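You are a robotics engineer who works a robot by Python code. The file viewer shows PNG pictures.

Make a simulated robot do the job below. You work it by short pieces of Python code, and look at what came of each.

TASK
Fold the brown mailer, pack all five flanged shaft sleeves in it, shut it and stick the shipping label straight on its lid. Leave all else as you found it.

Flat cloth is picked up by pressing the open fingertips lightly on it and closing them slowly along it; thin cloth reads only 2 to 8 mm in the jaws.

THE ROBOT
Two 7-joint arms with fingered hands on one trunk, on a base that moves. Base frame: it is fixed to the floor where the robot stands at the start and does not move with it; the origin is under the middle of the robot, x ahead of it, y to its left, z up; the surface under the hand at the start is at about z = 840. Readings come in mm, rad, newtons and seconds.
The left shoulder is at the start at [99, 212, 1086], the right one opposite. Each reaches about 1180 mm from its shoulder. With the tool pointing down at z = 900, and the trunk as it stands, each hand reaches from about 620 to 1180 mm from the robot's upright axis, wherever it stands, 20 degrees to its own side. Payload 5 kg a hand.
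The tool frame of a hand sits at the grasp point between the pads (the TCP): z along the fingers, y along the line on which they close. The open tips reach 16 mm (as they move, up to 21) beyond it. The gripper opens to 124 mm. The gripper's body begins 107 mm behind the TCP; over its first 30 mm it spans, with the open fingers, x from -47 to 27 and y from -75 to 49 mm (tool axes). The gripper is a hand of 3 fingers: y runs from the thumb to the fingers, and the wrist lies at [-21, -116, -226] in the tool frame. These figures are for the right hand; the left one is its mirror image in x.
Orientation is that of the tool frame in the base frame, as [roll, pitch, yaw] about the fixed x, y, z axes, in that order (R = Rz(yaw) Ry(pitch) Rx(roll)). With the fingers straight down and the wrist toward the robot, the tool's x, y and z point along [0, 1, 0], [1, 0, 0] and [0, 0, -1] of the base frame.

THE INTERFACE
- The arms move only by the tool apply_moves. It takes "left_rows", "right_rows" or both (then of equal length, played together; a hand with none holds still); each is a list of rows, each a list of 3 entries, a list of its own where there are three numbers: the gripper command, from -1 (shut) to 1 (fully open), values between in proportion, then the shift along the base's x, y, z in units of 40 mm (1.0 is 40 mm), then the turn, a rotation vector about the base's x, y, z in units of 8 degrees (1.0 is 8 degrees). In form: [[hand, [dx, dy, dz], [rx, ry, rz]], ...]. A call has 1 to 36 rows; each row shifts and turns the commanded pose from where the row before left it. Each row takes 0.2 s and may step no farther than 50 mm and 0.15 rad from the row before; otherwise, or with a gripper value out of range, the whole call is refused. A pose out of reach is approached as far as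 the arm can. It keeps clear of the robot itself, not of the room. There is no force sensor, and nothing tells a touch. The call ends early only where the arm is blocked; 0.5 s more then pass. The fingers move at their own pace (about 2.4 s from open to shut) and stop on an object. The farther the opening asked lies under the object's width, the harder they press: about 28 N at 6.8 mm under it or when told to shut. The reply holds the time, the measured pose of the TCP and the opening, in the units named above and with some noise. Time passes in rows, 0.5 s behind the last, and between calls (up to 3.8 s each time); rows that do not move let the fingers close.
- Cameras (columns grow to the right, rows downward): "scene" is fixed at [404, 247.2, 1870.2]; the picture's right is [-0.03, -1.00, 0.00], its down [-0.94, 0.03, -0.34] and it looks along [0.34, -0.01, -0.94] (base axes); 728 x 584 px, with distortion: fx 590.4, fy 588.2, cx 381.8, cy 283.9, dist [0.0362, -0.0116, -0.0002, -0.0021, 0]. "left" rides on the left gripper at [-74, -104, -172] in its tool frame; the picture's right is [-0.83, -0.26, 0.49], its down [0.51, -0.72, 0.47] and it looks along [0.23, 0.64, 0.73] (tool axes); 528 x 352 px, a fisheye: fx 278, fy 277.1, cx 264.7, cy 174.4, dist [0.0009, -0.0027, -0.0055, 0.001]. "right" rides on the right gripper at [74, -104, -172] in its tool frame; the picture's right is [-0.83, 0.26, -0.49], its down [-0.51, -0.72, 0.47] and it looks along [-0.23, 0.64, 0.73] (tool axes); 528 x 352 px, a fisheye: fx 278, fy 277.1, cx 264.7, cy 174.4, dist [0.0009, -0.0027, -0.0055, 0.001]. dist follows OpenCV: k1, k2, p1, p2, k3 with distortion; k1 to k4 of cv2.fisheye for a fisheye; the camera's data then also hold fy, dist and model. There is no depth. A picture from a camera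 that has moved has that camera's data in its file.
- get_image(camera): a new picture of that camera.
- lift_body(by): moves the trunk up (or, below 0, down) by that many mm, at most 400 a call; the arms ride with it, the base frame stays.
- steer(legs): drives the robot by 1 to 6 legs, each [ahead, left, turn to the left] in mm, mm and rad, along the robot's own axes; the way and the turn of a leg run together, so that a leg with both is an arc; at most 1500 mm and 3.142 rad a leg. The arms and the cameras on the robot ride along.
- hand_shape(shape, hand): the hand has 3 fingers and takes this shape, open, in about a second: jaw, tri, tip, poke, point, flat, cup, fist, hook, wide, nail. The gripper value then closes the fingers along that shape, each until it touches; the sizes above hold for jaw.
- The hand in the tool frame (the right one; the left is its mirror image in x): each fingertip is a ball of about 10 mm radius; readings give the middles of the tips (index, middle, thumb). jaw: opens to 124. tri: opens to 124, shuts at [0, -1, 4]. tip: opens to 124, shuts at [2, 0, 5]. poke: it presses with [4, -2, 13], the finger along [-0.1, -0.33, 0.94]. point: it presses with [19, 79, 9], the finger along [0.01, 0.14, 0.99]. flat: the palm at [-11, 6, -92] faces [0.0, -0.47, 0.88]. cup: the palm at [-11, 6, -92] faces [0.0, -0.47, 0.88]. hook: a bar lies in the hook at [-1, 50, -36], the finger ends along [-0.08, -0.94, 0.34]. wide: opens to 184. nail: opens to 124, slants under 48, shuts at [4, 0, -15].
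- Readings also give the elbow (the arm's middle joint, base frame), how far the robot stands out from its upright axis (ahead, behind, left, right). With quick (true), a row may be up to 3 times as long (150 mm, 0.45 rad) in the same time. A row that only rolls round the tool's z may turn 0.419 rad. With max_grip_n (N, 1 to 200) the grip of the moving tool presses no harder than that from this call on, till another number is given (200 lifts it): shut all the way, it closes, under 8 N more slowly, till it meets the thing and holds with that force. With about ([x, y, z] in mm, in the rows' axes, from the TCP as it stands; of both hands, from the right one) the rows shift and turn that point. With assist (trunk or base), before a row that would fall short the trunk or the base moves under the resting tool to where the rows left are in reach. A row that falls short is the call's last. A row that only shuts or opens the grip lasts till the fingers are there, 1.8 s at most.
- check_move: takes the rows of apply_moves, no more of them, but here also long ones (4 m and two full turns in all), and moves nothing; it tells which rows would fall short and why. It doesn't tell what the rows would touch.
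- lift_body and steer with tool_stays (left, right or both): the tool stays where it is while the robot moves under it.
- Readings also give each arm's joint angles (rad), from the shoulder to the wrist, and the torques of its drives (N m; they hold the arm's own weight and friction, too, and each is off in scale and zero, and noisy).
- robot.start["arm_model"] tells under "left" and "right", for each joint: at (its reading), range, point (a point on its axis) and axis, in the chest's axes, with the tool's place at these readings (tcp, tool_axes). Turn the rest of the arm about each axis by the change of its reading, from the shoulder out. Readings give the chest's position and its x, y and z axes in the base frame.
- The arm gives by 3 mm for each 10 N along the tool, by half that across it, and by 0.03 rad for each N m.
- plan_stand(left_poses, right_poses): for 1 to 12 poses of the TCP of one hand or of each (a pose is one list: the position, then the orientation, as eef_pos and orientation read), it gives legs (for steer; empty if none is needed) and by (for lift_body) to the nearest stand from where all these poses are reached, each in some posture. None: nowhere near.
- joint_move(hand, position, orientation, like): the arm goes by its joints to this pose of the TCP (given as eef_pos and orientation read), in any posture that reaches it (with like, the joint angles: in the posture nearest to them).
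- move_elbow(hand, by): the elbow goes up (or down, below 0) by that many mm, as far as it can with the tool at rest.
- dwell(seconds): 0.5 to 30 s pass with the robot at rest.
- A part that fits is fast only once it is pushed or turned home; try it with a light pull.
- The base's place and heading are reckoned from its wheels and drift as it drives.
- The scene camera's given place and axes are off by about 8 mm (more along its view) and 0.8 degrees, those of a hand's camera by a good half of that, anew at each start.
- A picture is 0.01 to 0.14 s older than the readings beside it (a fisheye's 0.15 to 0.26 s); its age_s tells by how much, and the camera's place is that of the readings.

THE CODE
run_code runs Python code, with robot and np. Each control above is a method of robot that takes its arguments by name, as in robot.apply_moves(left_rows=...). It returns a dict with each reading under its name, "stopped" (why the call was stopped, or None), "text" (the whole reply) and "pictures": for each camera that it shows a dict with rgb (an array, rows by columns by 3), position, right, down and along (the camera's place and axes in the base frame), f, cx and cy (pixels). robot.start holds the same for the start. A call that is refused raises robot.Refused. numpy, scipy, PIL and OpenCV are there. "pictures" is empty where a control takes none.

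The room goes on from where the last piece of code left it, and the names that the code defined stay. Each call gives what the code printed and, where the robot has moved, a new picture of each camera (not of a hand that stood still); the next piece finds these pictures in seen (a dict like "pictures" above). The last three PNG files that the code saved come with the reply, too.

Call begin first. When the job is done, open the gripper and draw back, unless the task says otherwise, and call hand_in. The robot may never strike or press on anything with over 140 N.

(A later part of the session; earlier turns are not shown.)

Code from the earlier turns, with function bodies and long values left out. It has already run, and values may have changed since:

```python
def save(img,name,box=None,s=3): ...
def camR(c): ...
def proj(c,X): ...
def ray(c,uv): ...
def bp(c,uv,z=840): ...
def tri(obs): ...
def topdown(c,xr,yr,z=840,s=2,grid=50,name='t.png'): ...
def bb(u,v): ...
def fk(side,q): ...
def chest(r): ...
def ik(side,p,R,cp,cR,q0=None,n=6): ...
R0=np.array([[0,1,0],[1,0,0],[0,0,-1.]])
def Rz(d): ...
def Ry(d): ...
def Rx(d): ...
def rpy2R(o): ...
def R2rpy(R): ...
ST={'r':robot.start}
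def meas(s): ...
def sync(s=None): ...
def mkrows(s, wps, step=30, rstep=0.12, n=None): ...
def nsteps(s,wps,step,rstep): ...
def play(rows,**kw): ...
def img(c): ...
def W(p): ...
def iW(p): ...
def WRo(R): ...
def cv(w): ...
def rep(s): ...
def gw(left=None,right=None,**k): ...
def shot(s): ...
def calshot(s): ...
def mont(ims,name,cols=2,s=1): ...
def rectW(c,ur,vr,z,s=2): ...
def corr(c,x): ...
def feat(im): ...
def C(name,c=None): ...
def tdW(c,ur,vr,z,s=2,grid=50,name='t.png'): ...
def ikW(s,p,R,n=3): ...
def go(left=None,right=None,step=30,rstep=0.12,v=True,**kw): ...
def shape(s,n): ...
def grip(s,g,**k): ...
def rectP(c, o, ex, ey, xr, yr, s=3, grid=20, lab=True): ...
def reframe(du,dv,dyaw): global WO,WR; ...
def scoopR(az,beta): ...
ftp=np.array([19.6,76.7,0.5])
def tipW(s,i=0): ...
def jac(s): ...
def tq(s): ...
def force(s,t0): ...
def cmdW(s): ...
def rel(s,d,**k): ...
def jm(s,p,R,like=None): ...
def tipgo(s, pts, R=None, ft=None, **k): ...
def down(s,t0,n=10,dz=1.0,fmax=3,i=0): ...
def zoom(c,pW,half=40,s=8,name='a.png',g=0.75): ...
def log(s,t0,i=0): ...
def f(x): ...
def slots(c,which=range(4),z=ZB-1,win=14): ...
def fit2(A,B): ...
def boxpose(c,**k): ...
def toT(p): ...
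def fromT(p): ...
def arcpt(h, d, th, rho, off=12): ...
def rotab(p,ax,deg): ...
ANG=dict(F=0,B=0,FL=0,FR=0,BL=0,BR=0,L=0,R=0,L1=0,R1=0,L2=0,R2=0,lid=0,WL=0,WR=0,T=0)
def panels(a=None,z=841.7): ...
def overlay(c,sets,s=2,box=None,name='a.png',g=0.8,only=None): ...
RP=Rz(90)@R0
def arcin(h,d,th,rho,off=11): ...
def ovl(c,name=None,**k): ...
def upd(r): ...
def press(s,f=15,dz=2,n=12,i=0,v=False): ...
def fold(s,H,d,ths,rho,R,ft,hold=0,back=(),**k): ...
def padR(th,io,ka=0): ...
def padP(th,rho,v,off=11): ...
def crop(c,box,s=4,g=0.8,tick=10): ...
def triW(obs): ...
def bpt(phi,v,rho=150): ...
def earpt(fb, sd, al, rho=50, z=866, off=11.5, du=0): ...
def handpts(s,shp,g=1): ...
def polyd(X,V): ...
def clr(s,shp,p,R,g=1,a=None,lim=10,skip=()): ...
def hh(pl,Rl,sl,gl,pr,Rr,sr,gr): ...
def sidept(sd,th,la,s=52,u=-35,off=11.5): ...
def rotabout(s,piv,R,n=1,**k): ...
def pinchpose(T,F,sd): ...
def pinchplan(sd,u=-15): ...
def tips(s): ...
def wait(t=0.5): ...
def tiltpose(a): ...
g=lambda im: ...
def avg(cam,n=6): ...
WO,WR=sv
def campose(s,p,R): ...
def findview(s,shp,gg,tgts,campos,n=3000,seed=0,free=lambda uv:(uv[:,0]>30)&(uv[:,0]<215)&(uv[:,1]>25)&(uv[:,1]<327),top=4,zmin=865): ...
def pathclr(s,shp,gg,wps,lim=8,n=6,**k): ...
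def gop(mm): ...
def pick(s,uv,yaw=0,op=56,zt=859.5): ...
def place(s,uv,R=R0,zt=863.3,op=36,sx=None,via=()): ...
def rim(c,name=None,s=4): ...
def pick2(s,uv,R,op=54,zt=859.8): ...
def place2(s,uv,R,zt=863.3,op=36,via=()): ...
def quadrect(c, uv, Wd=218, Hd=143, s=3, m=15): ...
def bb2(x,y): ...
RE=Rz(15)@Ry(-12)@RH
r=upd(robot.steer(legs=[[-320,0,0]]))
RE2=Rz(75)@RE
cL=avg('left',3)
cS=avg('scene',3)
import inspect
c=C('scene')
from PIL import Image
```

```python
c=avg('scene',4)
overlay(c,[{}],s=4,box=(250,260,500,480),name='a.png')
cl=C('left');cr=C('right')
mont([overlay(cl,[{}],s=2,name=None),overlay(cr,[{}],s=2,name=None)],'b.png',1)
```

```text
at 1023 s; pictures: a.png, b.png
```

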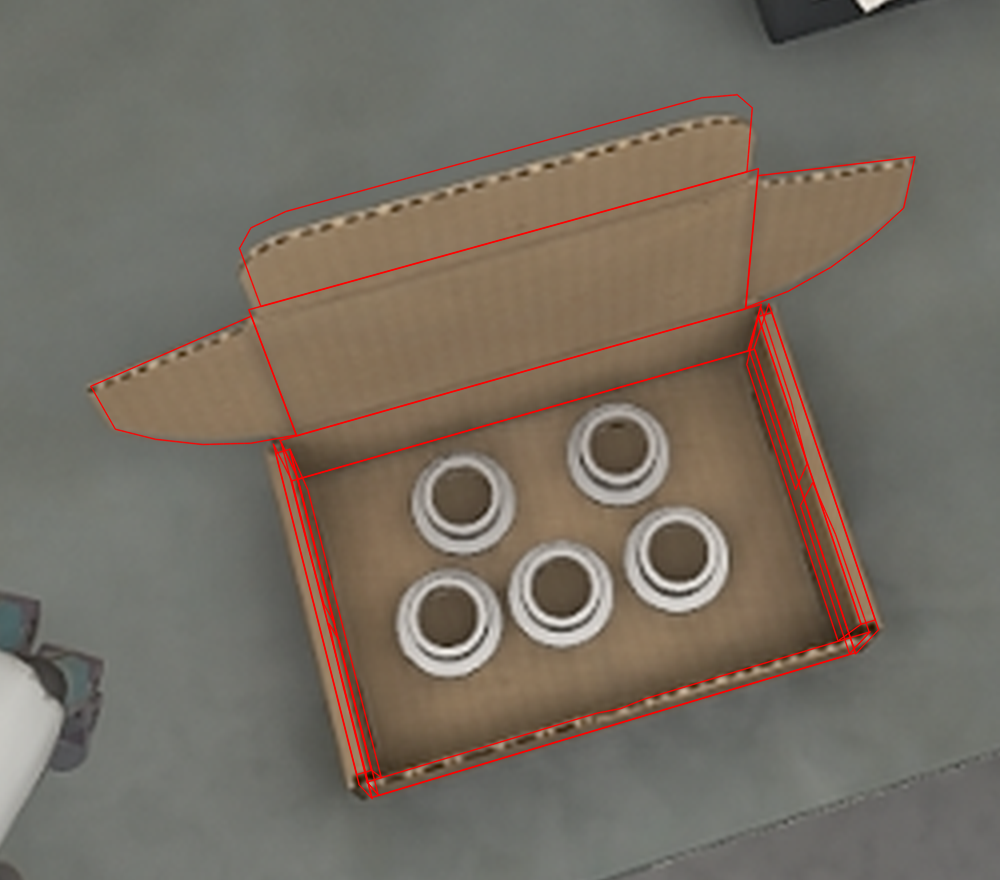

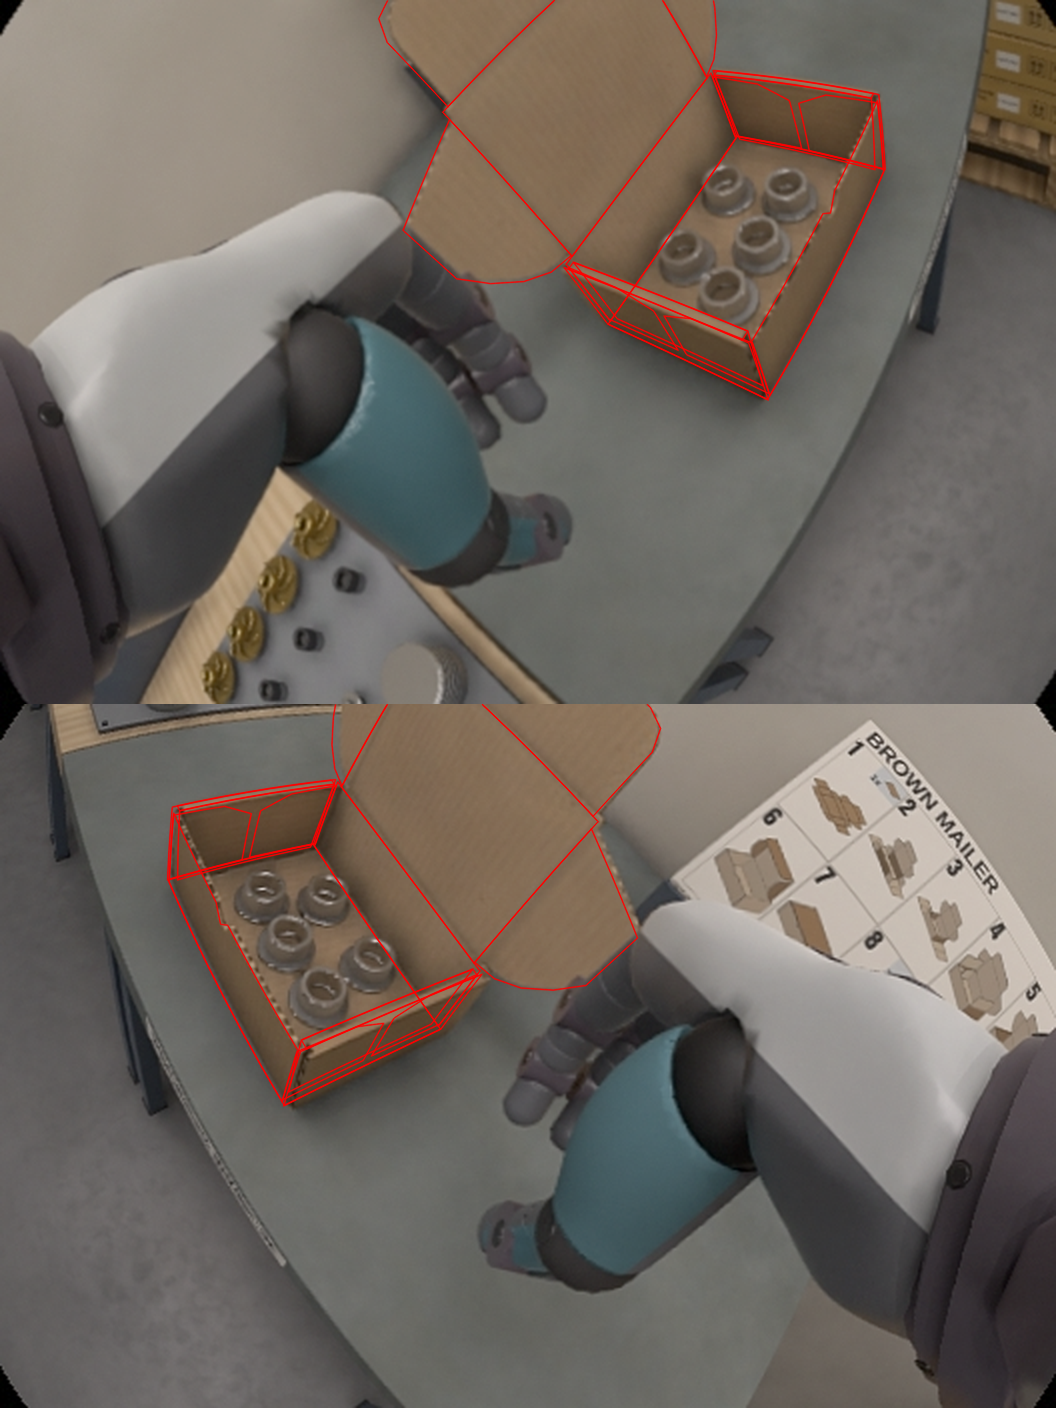

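```python
ANG['lid']=-6
def lidfr(lid=None):
    lid=ANG['lid'] if lid is None else lid
    T=panels({'lid':lid})[1]['lid']
    h=(T@np.array([144,0,841.7,1]))[:3];a=T[:3,0];n=T[:3,2]
    return h,a,n
def wingpt(sd,th,s=85,rho=48,off=11.5,lid=None):
    h,a,n=lidfr(lid);t=np.radians(th);e=np.array([0,sd,0.])
    return h+s*a+97.5*e+rho*(np.cos(t)*e+np.sin(t)*n)+off*(-n*np.cos(t)+e*np.sin(t))
h,a,n=lidfr();print(h,a,n)
pl=h+a*(133+22)+np.array([0,25,0]);Rl=Ry(7)@Rz(5)@R0
print(pl,ikW('left',pl,Rl),clr('left','jaw',pl,Rl,gop(35)))
Rr=Rx(20)@RP
print(Rr)
for th in [-25,0,30,60,90,120,128]:
    p=wingpt(-1,th)-Rr@np.array(ftp)
    print(th,np.round(wingpt(-1,th)),clr('right','point',p,Rr,a={'WR':max(th,0)},lim=12),hh(pl,Rl,'jaw',-1,p,Rr,'point',1),ikW('right',p,Rr))
print(ST['r']['left_joint angles'],ST['r']['right_joint angles'])
print([ (j['range']) for j in robot.start['arm_model']['right']['joints']] if 'joints' in robot.start['arm_model']['right'] else robot.start['arm_model']['right'])
```

```text
[ 71.29147808   0.         915.68872944] [0.12186934 0.         0.99254615] [-0.99254615  0.          0.12186934]
[  90.1812263    25.         1069.53338295] (np.float64(0.0), array([ 2.43,  0.29, -1.45,  1.27,  1.26, -1.57,  1.05]), array([[-2.510e+02,  3.840e+02,  1.198e+03],
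       [ 1.000e+00,  3.600e+01,  1.308e+03]])) {}
[[-1.00000000e+00  2.22044605e-16  0.00000000e+00]
 [ 2.08653677e-16  9.39692621e-01  3.42020143e-01]
 [ 7.59437276e-17  3.42020143e-01 -9.39692621e-01]]
-25 [ 112. -136.  996.] {} (148, 'index', 'index') (np.float64(0.0), array([ 2.12,  0.49, -1.  ,  0.52,  2.07, -1.72, -1.43]), array([[-281., -340., 1074.],
       [ 153., -394., 1143.]]))
0 [  93. -146.  999.] {'index-WR': 0} (155, 'index', 'index') (np.float64(0.0), array([ 2.11,  0.58, -1.08,  0.67,  2.17, -1.67, -1.39]), array([[-301., -378., 1067.],
       [ 134., -404., 1145.]]))
30 [  68. -145. 1002.] {'index-WR': 0} (156, 'index', 'index') (np.float64(0.0), array([ 2.11,  0.68, -1.17,  0.85,  2.28, -1.59, -1.34]), array([[-327., -417., 1068.],
       [ 109., -403., 1148.]]))
60 [  46. -131. 1004.] {'index-WR': 0} (149, 'index', 'index') (np.float64(0.0), array([ 2.09,  0.74, -1.18,  0.99,  2.29, -1.53, -1.28]), array([[-344., -439., 1062.],
       [  87., -390., 1151.]]))
90 [  34. -109. 1006.] {'index-WR': 0} (132, 'thumb', 'index') (np.float64(0.0), array([ 2.08,  0.76, -1.18,  1.08,  2.3 , -1.48, -1.23]), array([[-351., -447., 1059.],
       [  75., -367., 1152.]]))
120 [  35.  -83. 1006.] {'index-WR': 0} (111, 'thumb', 'index') (np.float64(0.0), array([ 2.06,  0.74, -1.15,  1.11,  2.26, -1.46, -1.19]), array([[-345., -439., 1052.],
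       [  76., -342., 1152.]]))
128 [  37.  -77. 1006.] {'index-WR': 0} (105, 'thumb', 'index') (np.float64(0.0), array([ 2.06,  0.73, -1.14,  1.11,  2.25, -1.46, -1.19]), array([[-342., -434., 1050.],
       [  78., -335., 1152.]]))
[2.334, 0.937, -1.447, 1.93, 1.407, -1.194, 0.541] [2.485, 1.124, -1.639, 1.847, 1.611, -1.086, 0.213]
{'at': [2.10801, 0.51958, -0.86586, 1.95145, 1.0376, -2.0101, 1.08018], 'range': [[-1.15192, 2.96706], [-0.40143, 2.56563], [-2.56563, 2.56563], [0.03491, 2.51327], [-2.86234, 2.86234], [-2.00713, 2.00713], [-3.00197, 3.00197]], 'point': [[20.0, -128.0, 0.0], [20.0, -211.7, 0.0], [127.0, -283.0, 63.7], [376.5, -425.5, 239.4], [361.3, -320.4, 339.4], [276.2, -80.7, 499.0], [328.8, -80.7, 483.0]], 'axis': [[0.0, -1.0, 0.0], [0.5117, 0.0, -0.8591], [0.7458, -0.4965, 0.4442], [-0.6662, -0.5625, 0.4897], [-0.2833, 0.7983, 0.5315], [0.2556, -0.4713, 0.8441], [0.9571, -0.0001, -0.2898]], 'slides': [False, False, False, False, False, False, False], 'tcp': [502.7, -59.4, 385.2], 'tool_axes': [[0.0001, 1.0, 0.0002], [0.8075, -0.0002, 0.5899], [0.5899, 0.0001, -0.8075]]}
at 1023 s; pictures: none, as the robot has not moved
```

```python
Rr=Rx(15)@Rz(80)@R0
for th in [-25,0,30,60,90,120,128]:
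    p=wingpt(-1,th)-Rr@np.array(ftp)
    print(th,np.round(wingpt(-1,th)),clr('right','point',p,Rr,a={'WR':max(th,0)},lim=12),hh(pl,Rl,'jaw',-1,p,Rr,'point',1),ikW('right',p,Rr)[:2])
# left: up, over, (stay above)
pla=pl+a*75
wl=[(np.array([-50,200,1150.]),Rz(-15)@R0),(pla+[0,0,8],Rl),(pla,Rl)]
print(pathclr('left','jaw',gop(40),wl,lim=15))
p0=wingpt(-1,-25)-Rr@np.array(ftp)
wr=[(np.array([20,-300,1020.]),Rz(60)@R0),(p0+[0,-60,0],Rr),(p0,Rr)]
print(pathclr('right','point',1,wr,lim=15))
```

```text
-25 [ 112. -136.  996.] {} (148, 'index', 'index') (np.float64(0.0), array([ 2.08,  0.62, -1.03,  0.81,  2.04, -1.56, -1.16]))
0 [  93. -146.  999.] {'index-WR': -2} (155, 'index', 'index') (np.float64(0.0), array([ 2.11,  0.69, -1.14,  0.91,  2.14, -1.51, -1.15]))
30 [  68. -145. 1002.] {'index-WR': 0} (156, 'index', 'index') (np.float64(0.0), array([ 2.12,  0.77, -1.2 ,  1.04,  2.19, -1.46, -1.11]))
60 [  46. -131. 1004.] {'index-WR': 0} (149, 'index', 'index') (np.float64(0.0), array([ 2.14,  0.83, -1.27,  1.16,  2.25, -1.39, -1.07]))
90 [  34. -109. 1006.] {'index-WR': 0} (132, 'thumb', 'index') (np.float64(0.0), array([ 2.18,  0.85, -1.35,  1.23,  2.28, -1.32, -1.04]))
120 [  35.  -83. 1006.] {'index-WR': 0} (110, 'thumb', 'index') (np.float64(0.0), array([ 2.15,  0.82, -1.29,  1.26,  2.24, -1.31, -0.99]))
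128 [  37.  -77. 1006.] {'index-WR': 0} (105, 'thumb', 'index') (np.float64(0.0), array([ 2.1 ,  0.8 , -1.21,  1.26,  2.18, -1.33, -0.97]))
{}
{}
at 1023 s; pictures: none, as the robot has not moved
```

```python
shape('right','point')
gw(left=[(p,R,gop(44)) for p,R in wl],right=[(p,R,None) for p,R in wr])
cl=C('left');cr=C('right')
mont([overlay(cl,[{}],s=2,name=None),overlay(cr,[{}],s=2,name=None)],'b.png',1)
```

```text
left pW [ 100.1   25.7 1140. ] err [ 0.8  0.7 -4. ] rot [-0.1  0.  -0.1] open 43.1 q [ 2.56  0.24 -1.53  1.13  1.39 -1.55  0.97] elb [-268.  361. 1255.]
right pW [ 118.2 -210.4  976.5] err [0.1 2.1 0.1] rot [ 0.1 -0.   0.1] open 118.9 q [ 2.22  0.66 -1.4   0.82  2.32 -1.46 -1.23] elb [-318. -409. 1100.]
at 1029 s; pictures: scene, right, left, b.png
```

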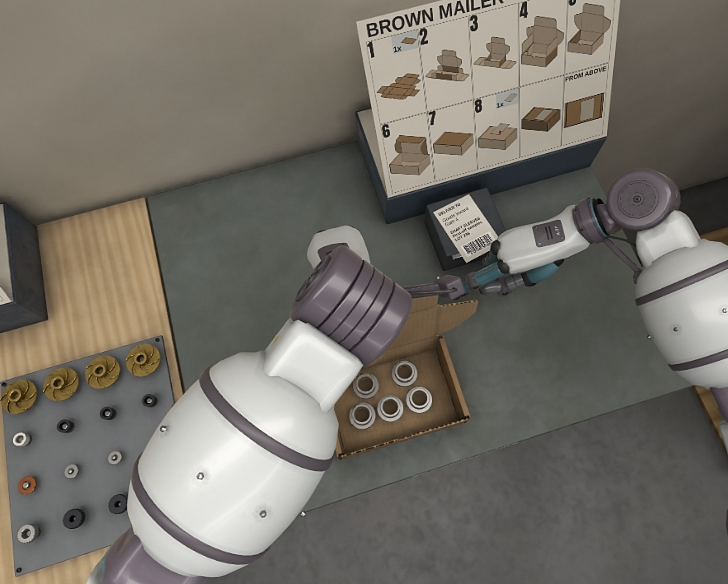

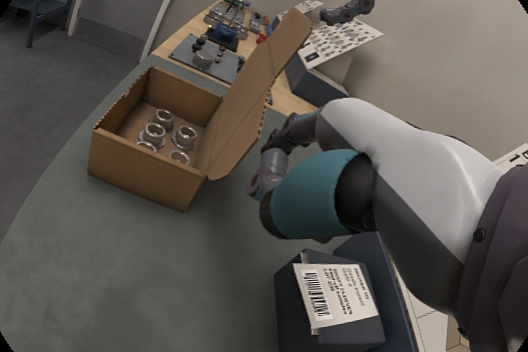

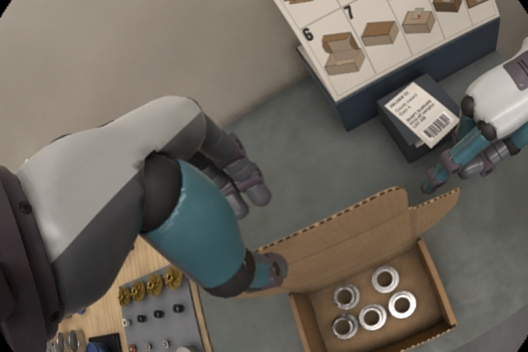

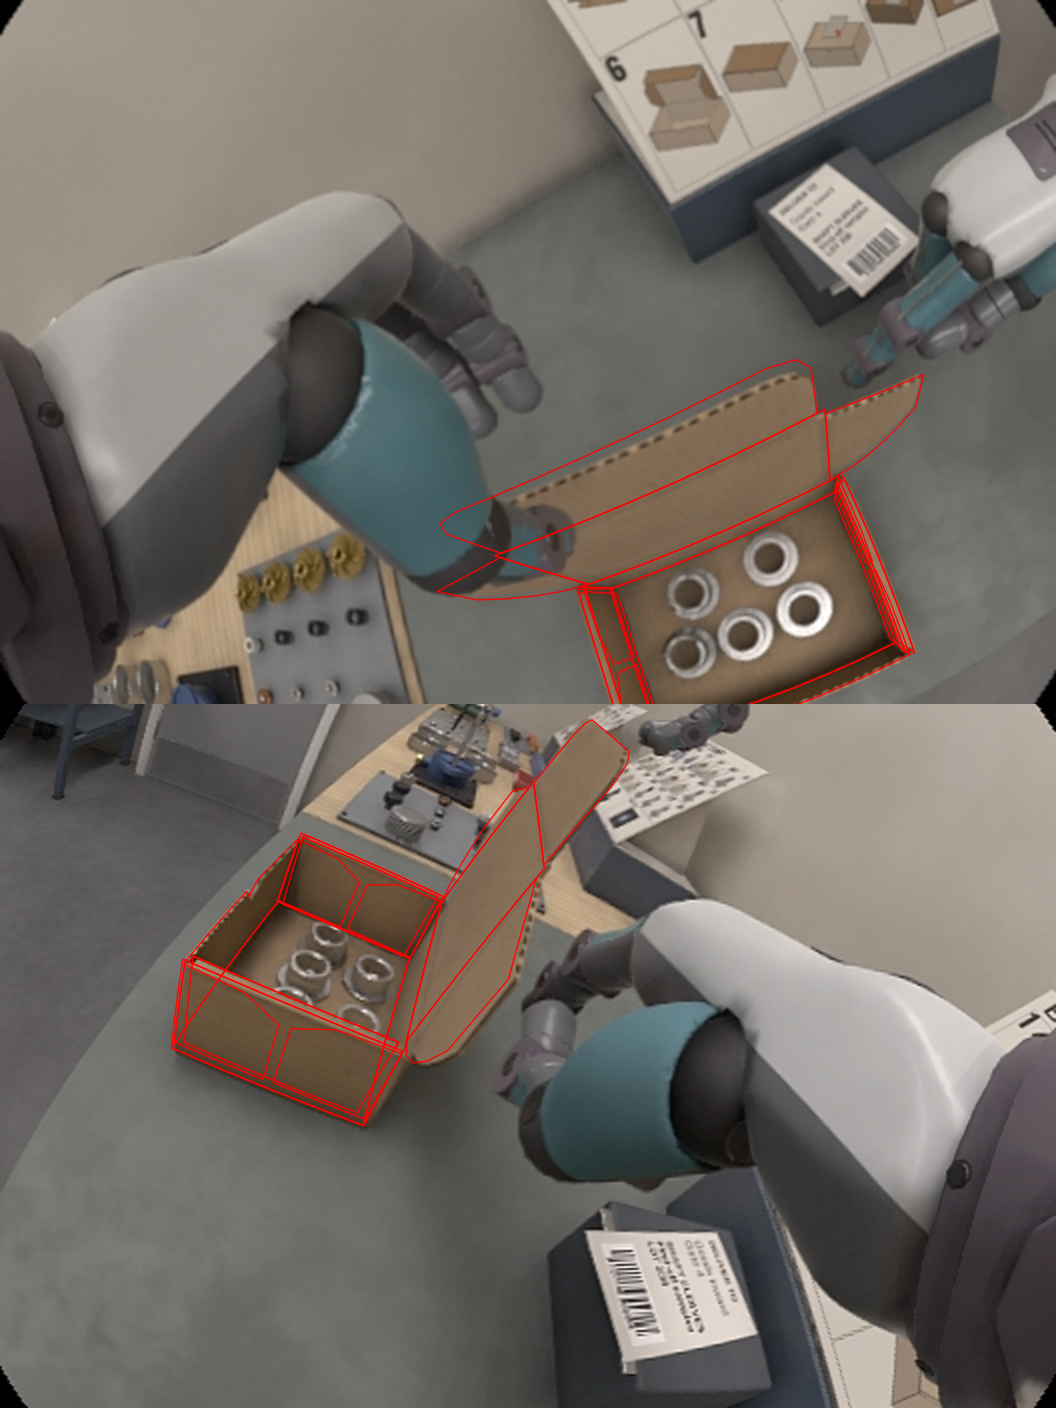

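```python
LAB=[cl,cr,C('scene')]
gw(left=[(pl+a*35,Rl,gop(44)),(pl,Rl,gop(40))])
grip('left',gop(12),max_grip_n=15);wait(0.6);grip('left',-1,max_grip_n=15);wait(1.0);rep('left')
cl=C('left');cr=C('right')
mont([overlay(cl,[{}],s=2,name=None),overlay(cr,[{}],s=2,name=None)],'b.png',1)
```

```text
left pW [  92.4   24.6 1067.2] err [ 2.2 -0.4 -2.3] rot [-0.1  0.  -0.1] open 40.7 q [ 2.5   0.29 -1.57  1.26  1.35 -1.5   1.07] elb [-258.  385. 1225.]
left pW [  91.3   24.6 1065.7] err [ 1.1 -0.4 -3.8] rot [-0.1  0.  -0.1] open 0.1 q [ 2.49  0.29 -1.57  1.26  1.35 -1.5   1.07] elb [-261.  386. 1221.]
at 1035 s; pictures: scene, left, b.png
```

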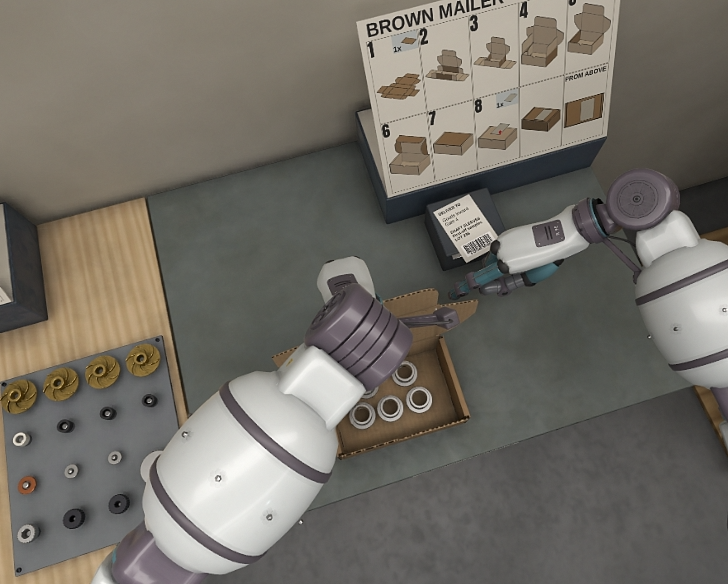

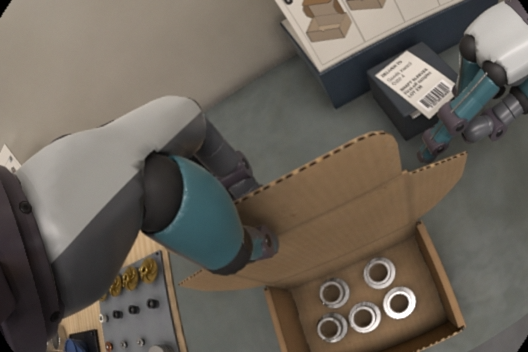

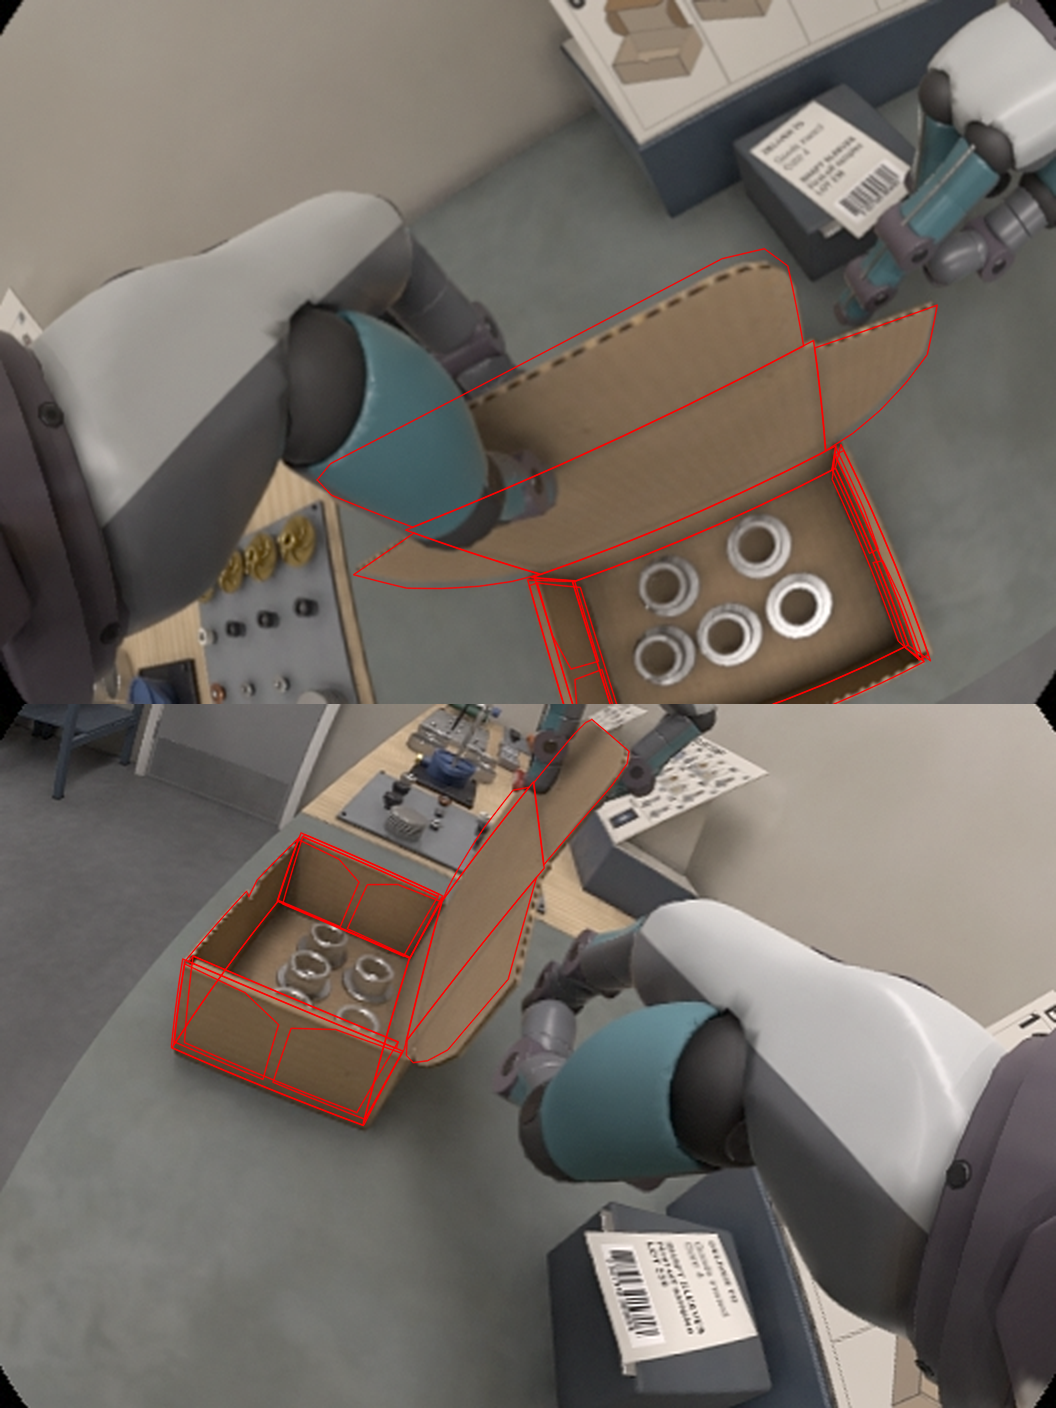

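```python
tipgo('right',[wingpt(-1,th,rho=50) for th in range(-20,61,8)],Rr,np.array(ftp))
wait(0.5)
cl=C('left');cr=C('right')
mont([overlay(cl,[{'WR':60}],s=2,name=None),overlay(cr,[{'WR':60}],s=2,name=None)],'b.png',1)
```

```text
right pW [  51.8 -209.2  984.6] err [ 1.5 -0.4 -0.1] rot [-0.1  0.  -0.1] open 0.0 q [ 2.24  0.85 -1.42  1.16  2.34 -1.35 -1.1 ] elb [-376. -475. 1101.]
at 1038 s; pictures: scene, right, b.png
```

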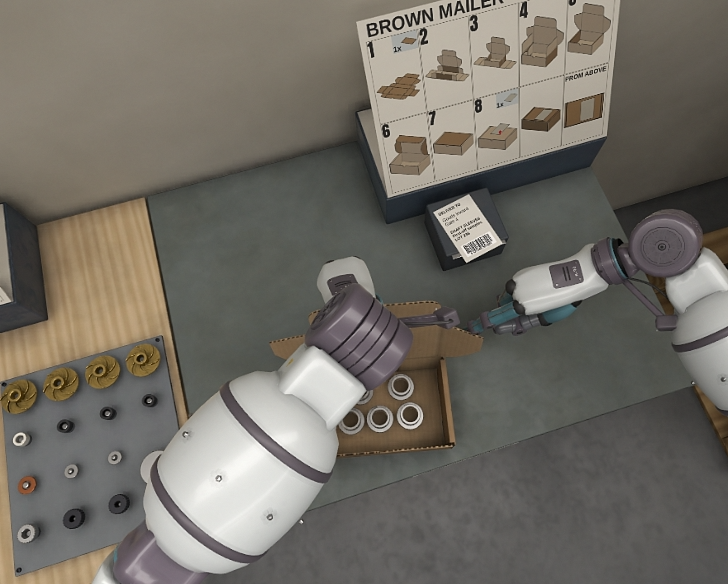

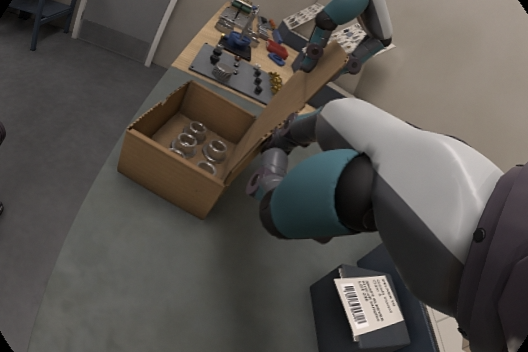

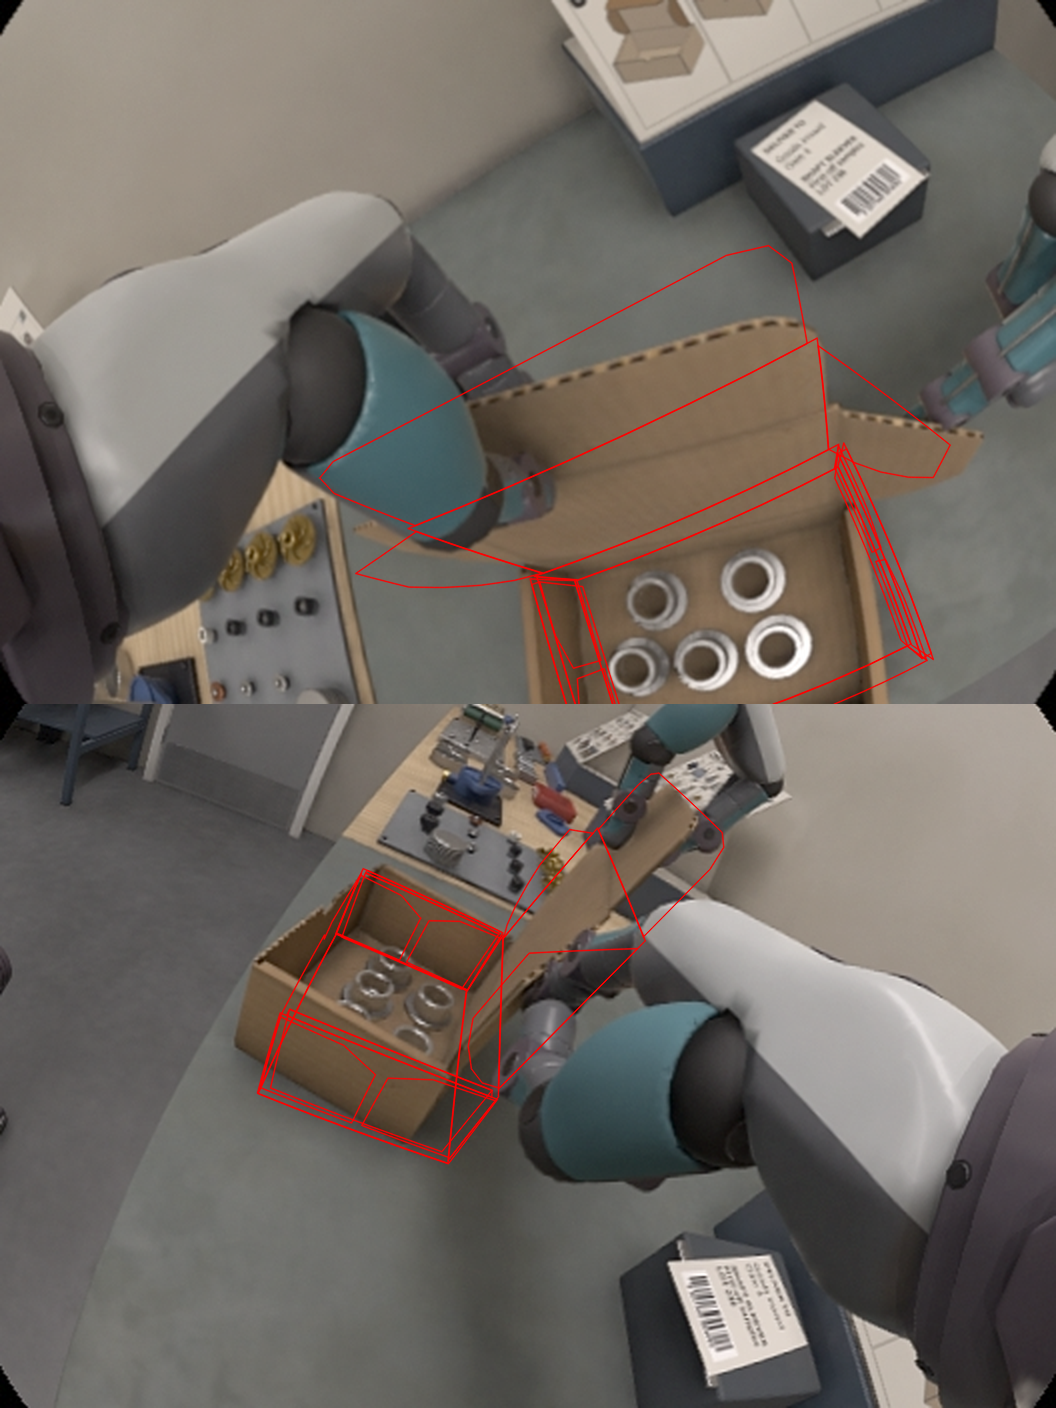

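```python
rel('right',[25,-25,0]);rel('right',[0,-40,0])
grip('left',gop(60));wait(1.0)
gw(left=[(pla+[0,0,10],Rl,gop(60)),(np.array([-50,200,1150.]),Rz(-15)@R0,gop(40)),(np.array([-50,220,1020.]),Rz(-30)@R0,gop(40))],right=[(np.array([20,-300,1020.]),Rz(60)@R0,None)]*3)
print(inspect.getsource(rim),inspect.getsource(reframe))
c=avg('scene',4)
tdW(c,(-150,150),(-180,180),917.5,s=3,grid=50,name='t.png')
```

```text
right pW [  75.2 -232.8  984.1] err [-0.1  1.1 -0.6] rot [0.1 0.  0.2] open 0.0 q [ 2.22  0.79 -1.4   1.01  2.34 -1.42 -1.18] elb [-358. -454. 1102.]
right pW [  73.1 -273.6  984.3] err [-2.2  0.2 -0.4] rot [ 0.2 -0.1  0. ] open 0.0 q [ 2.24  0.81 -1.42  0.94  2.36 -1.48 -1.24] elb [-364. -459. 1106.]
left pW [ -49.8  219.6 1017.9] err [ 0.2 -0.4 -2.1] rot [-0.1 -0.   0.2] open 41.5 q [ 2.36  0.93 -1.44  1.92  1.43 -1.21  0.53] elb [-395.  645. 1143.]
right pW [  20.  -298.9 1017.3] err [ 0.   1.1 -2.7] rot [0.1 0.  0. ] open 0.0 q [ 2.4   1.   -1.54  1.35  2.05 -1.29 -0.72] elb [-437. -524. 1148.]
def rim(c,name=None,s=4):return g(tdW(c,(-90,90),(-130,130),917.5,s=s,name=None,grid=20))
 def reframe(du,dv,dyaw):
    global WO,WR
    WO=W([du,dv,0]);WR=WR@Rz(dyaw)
at 1048 s; pictures: scene, right, left, t.png
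```

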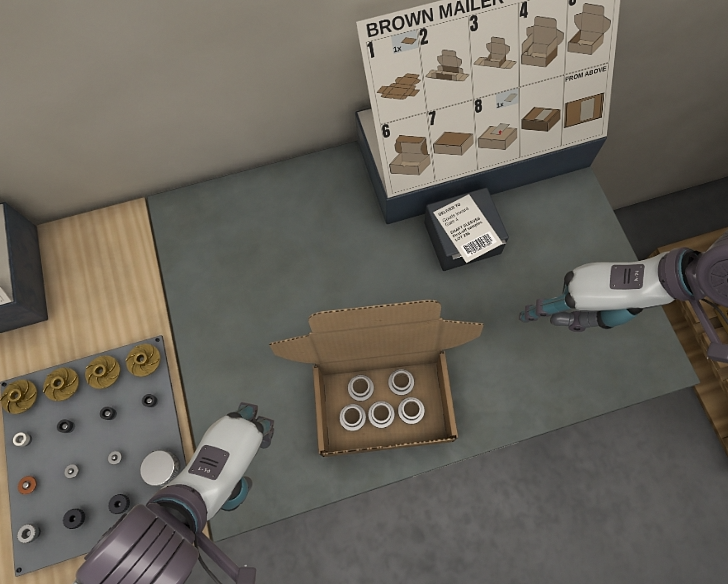

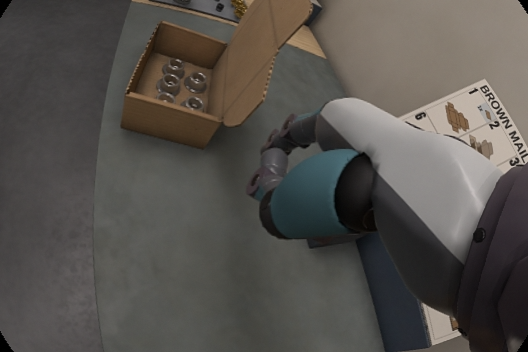

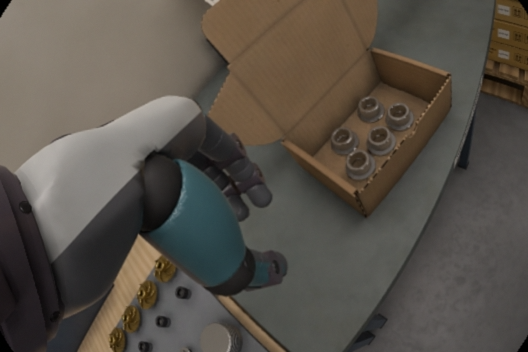

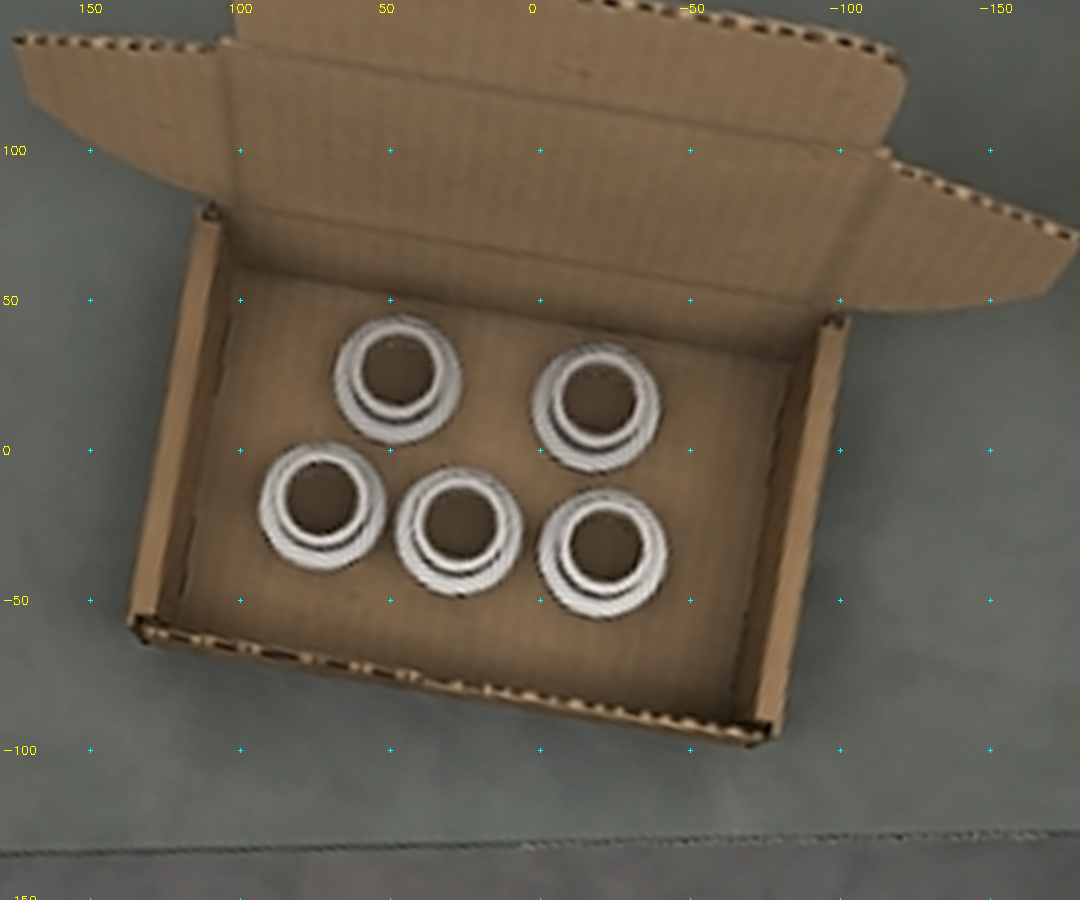

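```python
WO0,WR0=WO.copy(),WR.copy()
Rb=Rz(-9.9);cb=np.array([-6.3,16.7,0])
pf=np.array([-70,20,886.])
Rf=Rz(4)@R0
p1=cb+Rb@pf
gw(left=[(np.array([-75,120,1000.]),Rb@Rf,gop(40)),(p1+[0,0,70],Rb@Rf,gop(40)),(p1,Rb@Rf,gop(40))])
grip('left',gop(12),max_grip_n=28);wait(0.6);grip('left',-1,max_grip_n=28);wait(1.0);rep('left')
gw(left=[(p1+(pf-p1)*t,Rz(-9.9*(1-t))@Rf,None) for t in np.linspace(0,1,7)[1:]])
wait(0.5)
c=avg('scene',3)
tdW(c,(-150,150),(-180,180),917.5,s=3,grid=50,name='t.png')
cl=C('left');cr=C('right')
mont([overlay(cl,[{}],s=2,name=None),overlay(cr,[{}],s=2,name=None)],'b.png',1)
```

```text
left pW [-70.4  48.7 881.8] err [ 1.4  0.2 -4.2] rot [-0.1  0.2  0.2] open 41.5 q [ 2.28  0.58 -1.62  1.98  1.   -1.39  1.39] elb [-284.  509. 1120.]
left pW [-71.5  47.7 882.5] err [ 0.3 -0.7 -3.5] rot [-0.1  0.   0.3] open 0.2 q [ 2.28  0.58 -1.62  1.98  1.   -1.39  1.39] elb [-284.  513. 1122.]
left pW [-67.8  20.7 882.7] err [ 2.2  0.7 -3.3] rot [-0.3 -0.1 -0. ] open 0.2 q [ 2.29  0.48 -1.63  1.94  0.99 -1.51  1.58] elb [-265.  467. 1127.]
at 1056 s; pictures: scene, left, t.png, b.png
```

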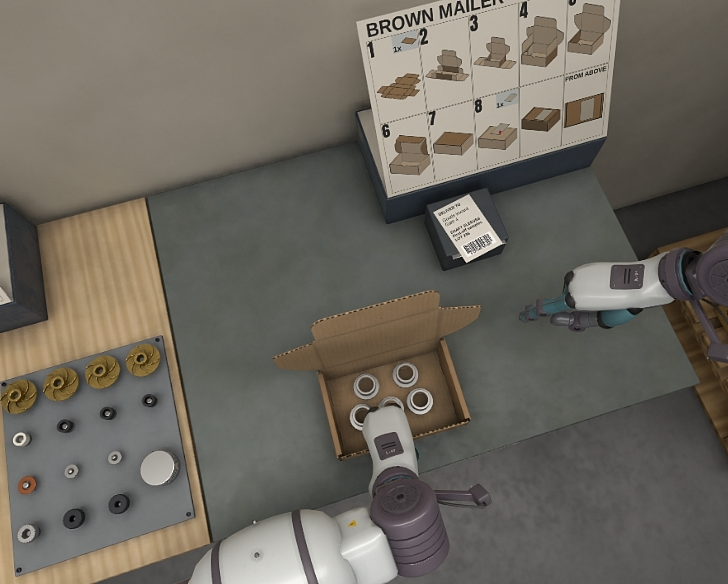

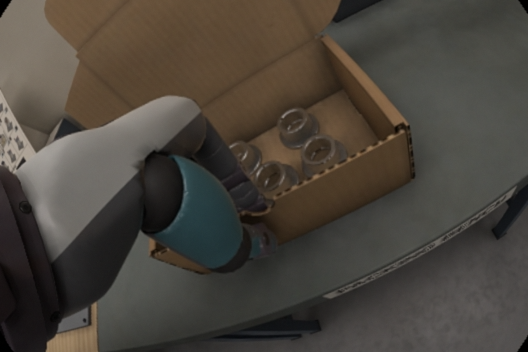

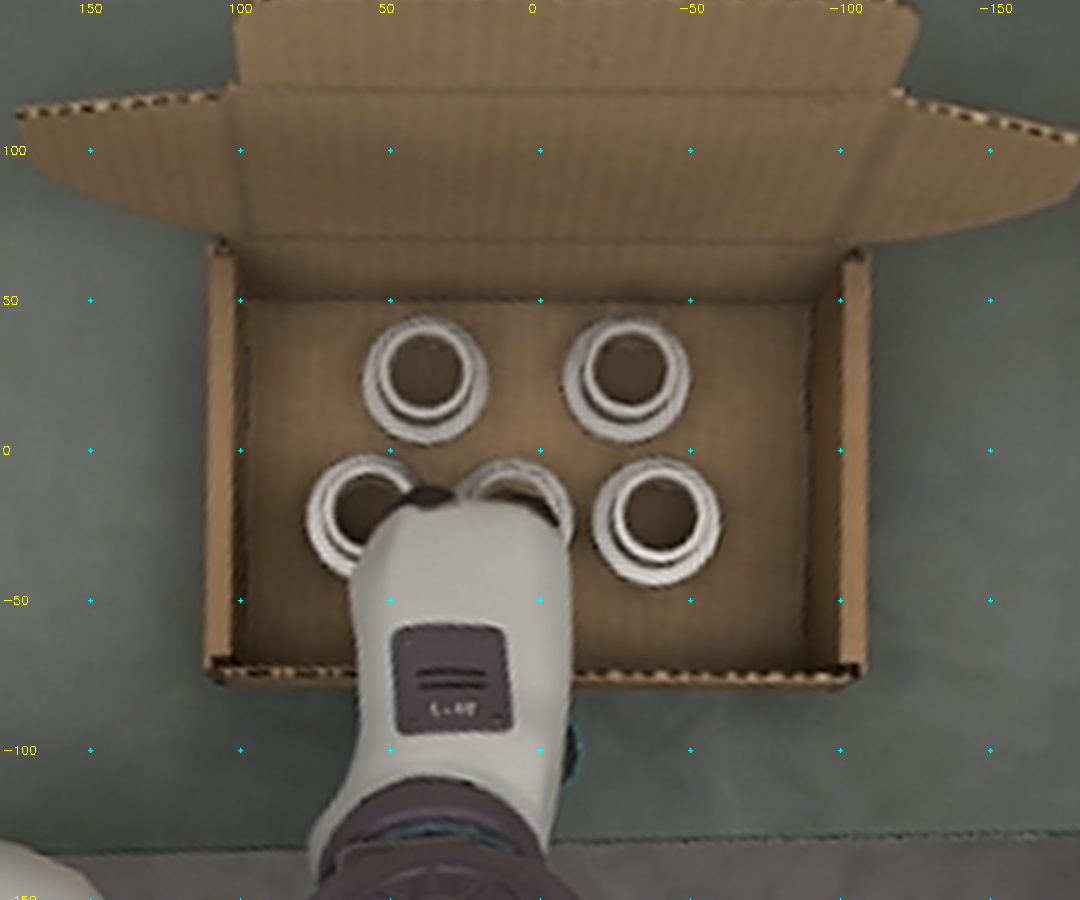

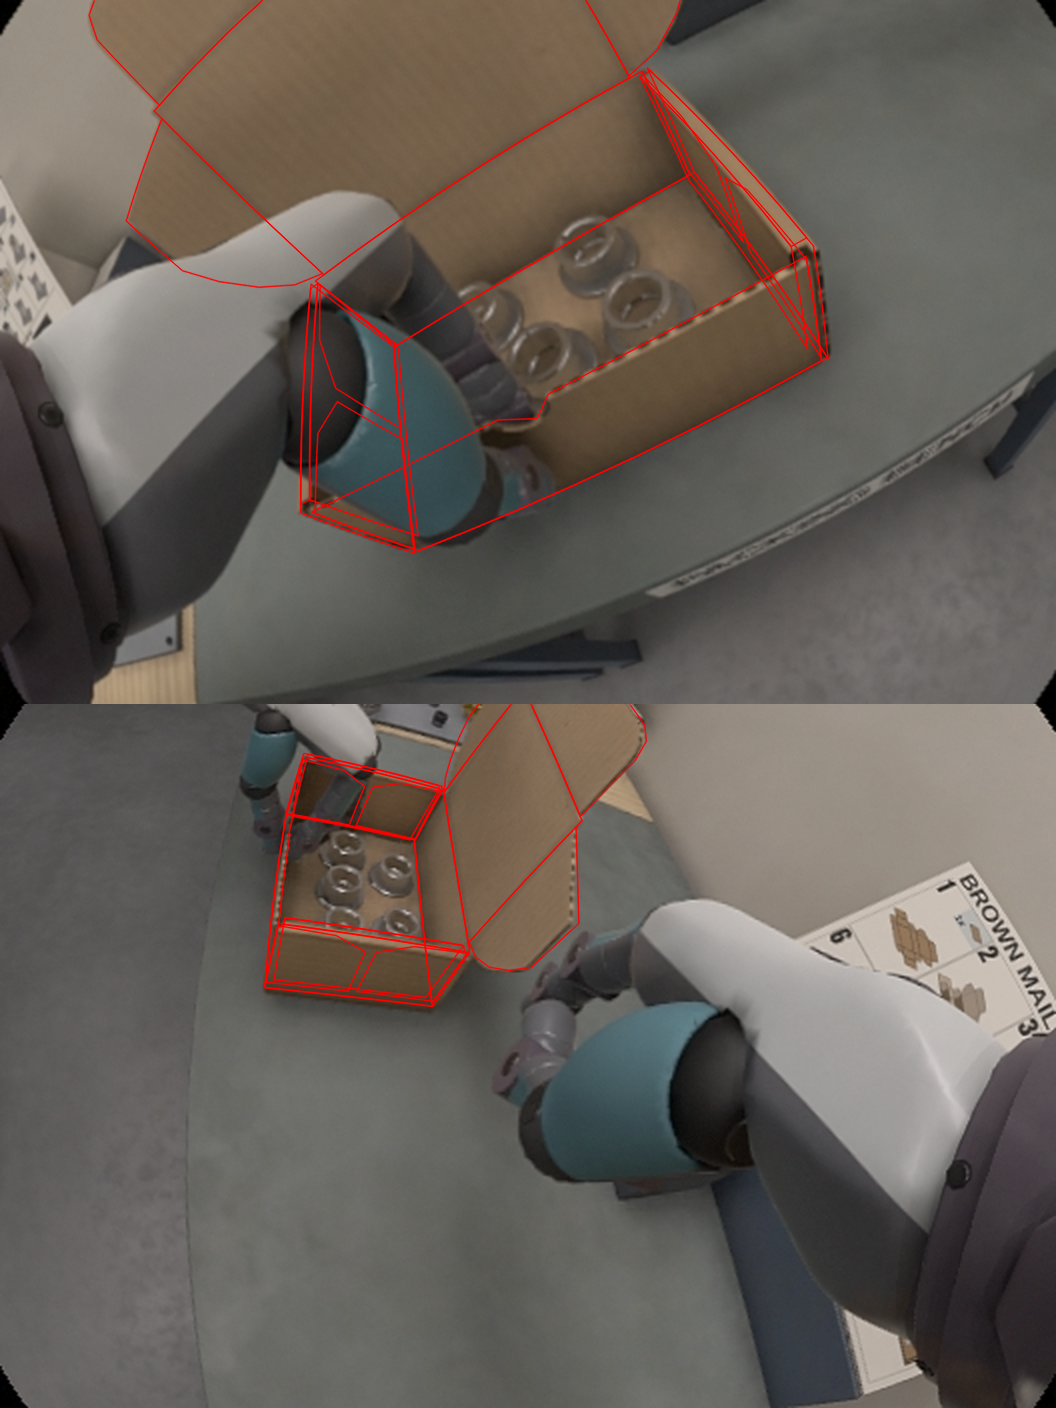

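```python
t0l=press('left',f=16,dz=1.5,n=10)
lidg=lambda th:-6+np.interp(th,[0,15,30,45,60,90,120,130],[0,7,12,12,9,0,-6,-8])
wp=lambda sd,th,s=64,rho=49:wingpt(sd,th,s=s,rho=rho,lid=lidg(th))
p0=wp(-1,-25)-Rr@np.array(ftp)
wr=[(p0+[0,-60,0],Rr),(p0,Rr)]
print(pathclr('right','point',1,wr,lim=15))
gw(right=[(p,R,None) for p,R in wr])
tipgo('right',[wp(-1,th) for th in range(-20,51,7)],Rr,np.array(ftp))
wait(0.5)
cl=C('left');cr=C('right')
A=[{'WR':50,'lid':lidg(50)}]
mont([overlay(cl,A,s=2,name=None),overlay(cr,A,s=2,name=None)],'b.png',1)
overlay(C('scene'),A,s=4,box=(250,260,530,480),name='a.png');
```

```text
press left [-70.   20.  871.5] [-62.4   8.  876.3] [-3.   2.1 17.3]
{}
right pW [ 118.  -212.8  955.8] err [2.  0.6 0.3] rot [ 0.1 -0.   0. ] open 0.0 q [ 2.2   0.66 -1.42  0.82  2.34 -1.43 -1.26] elb [-322. -409. 1095.]
right pW [  43.1 -214.5  957.7] err [ 0.3 -0.3  0.2] rot [ 0.1 -0.1 -0.5] open 119.1 q [ 2.18  0.87 -1.41  1.19  2.33 -1.31 -1.13] elb [-384. -483. 1087.]
at 1067 s; pictures: scene, right, b.png, a.png
```

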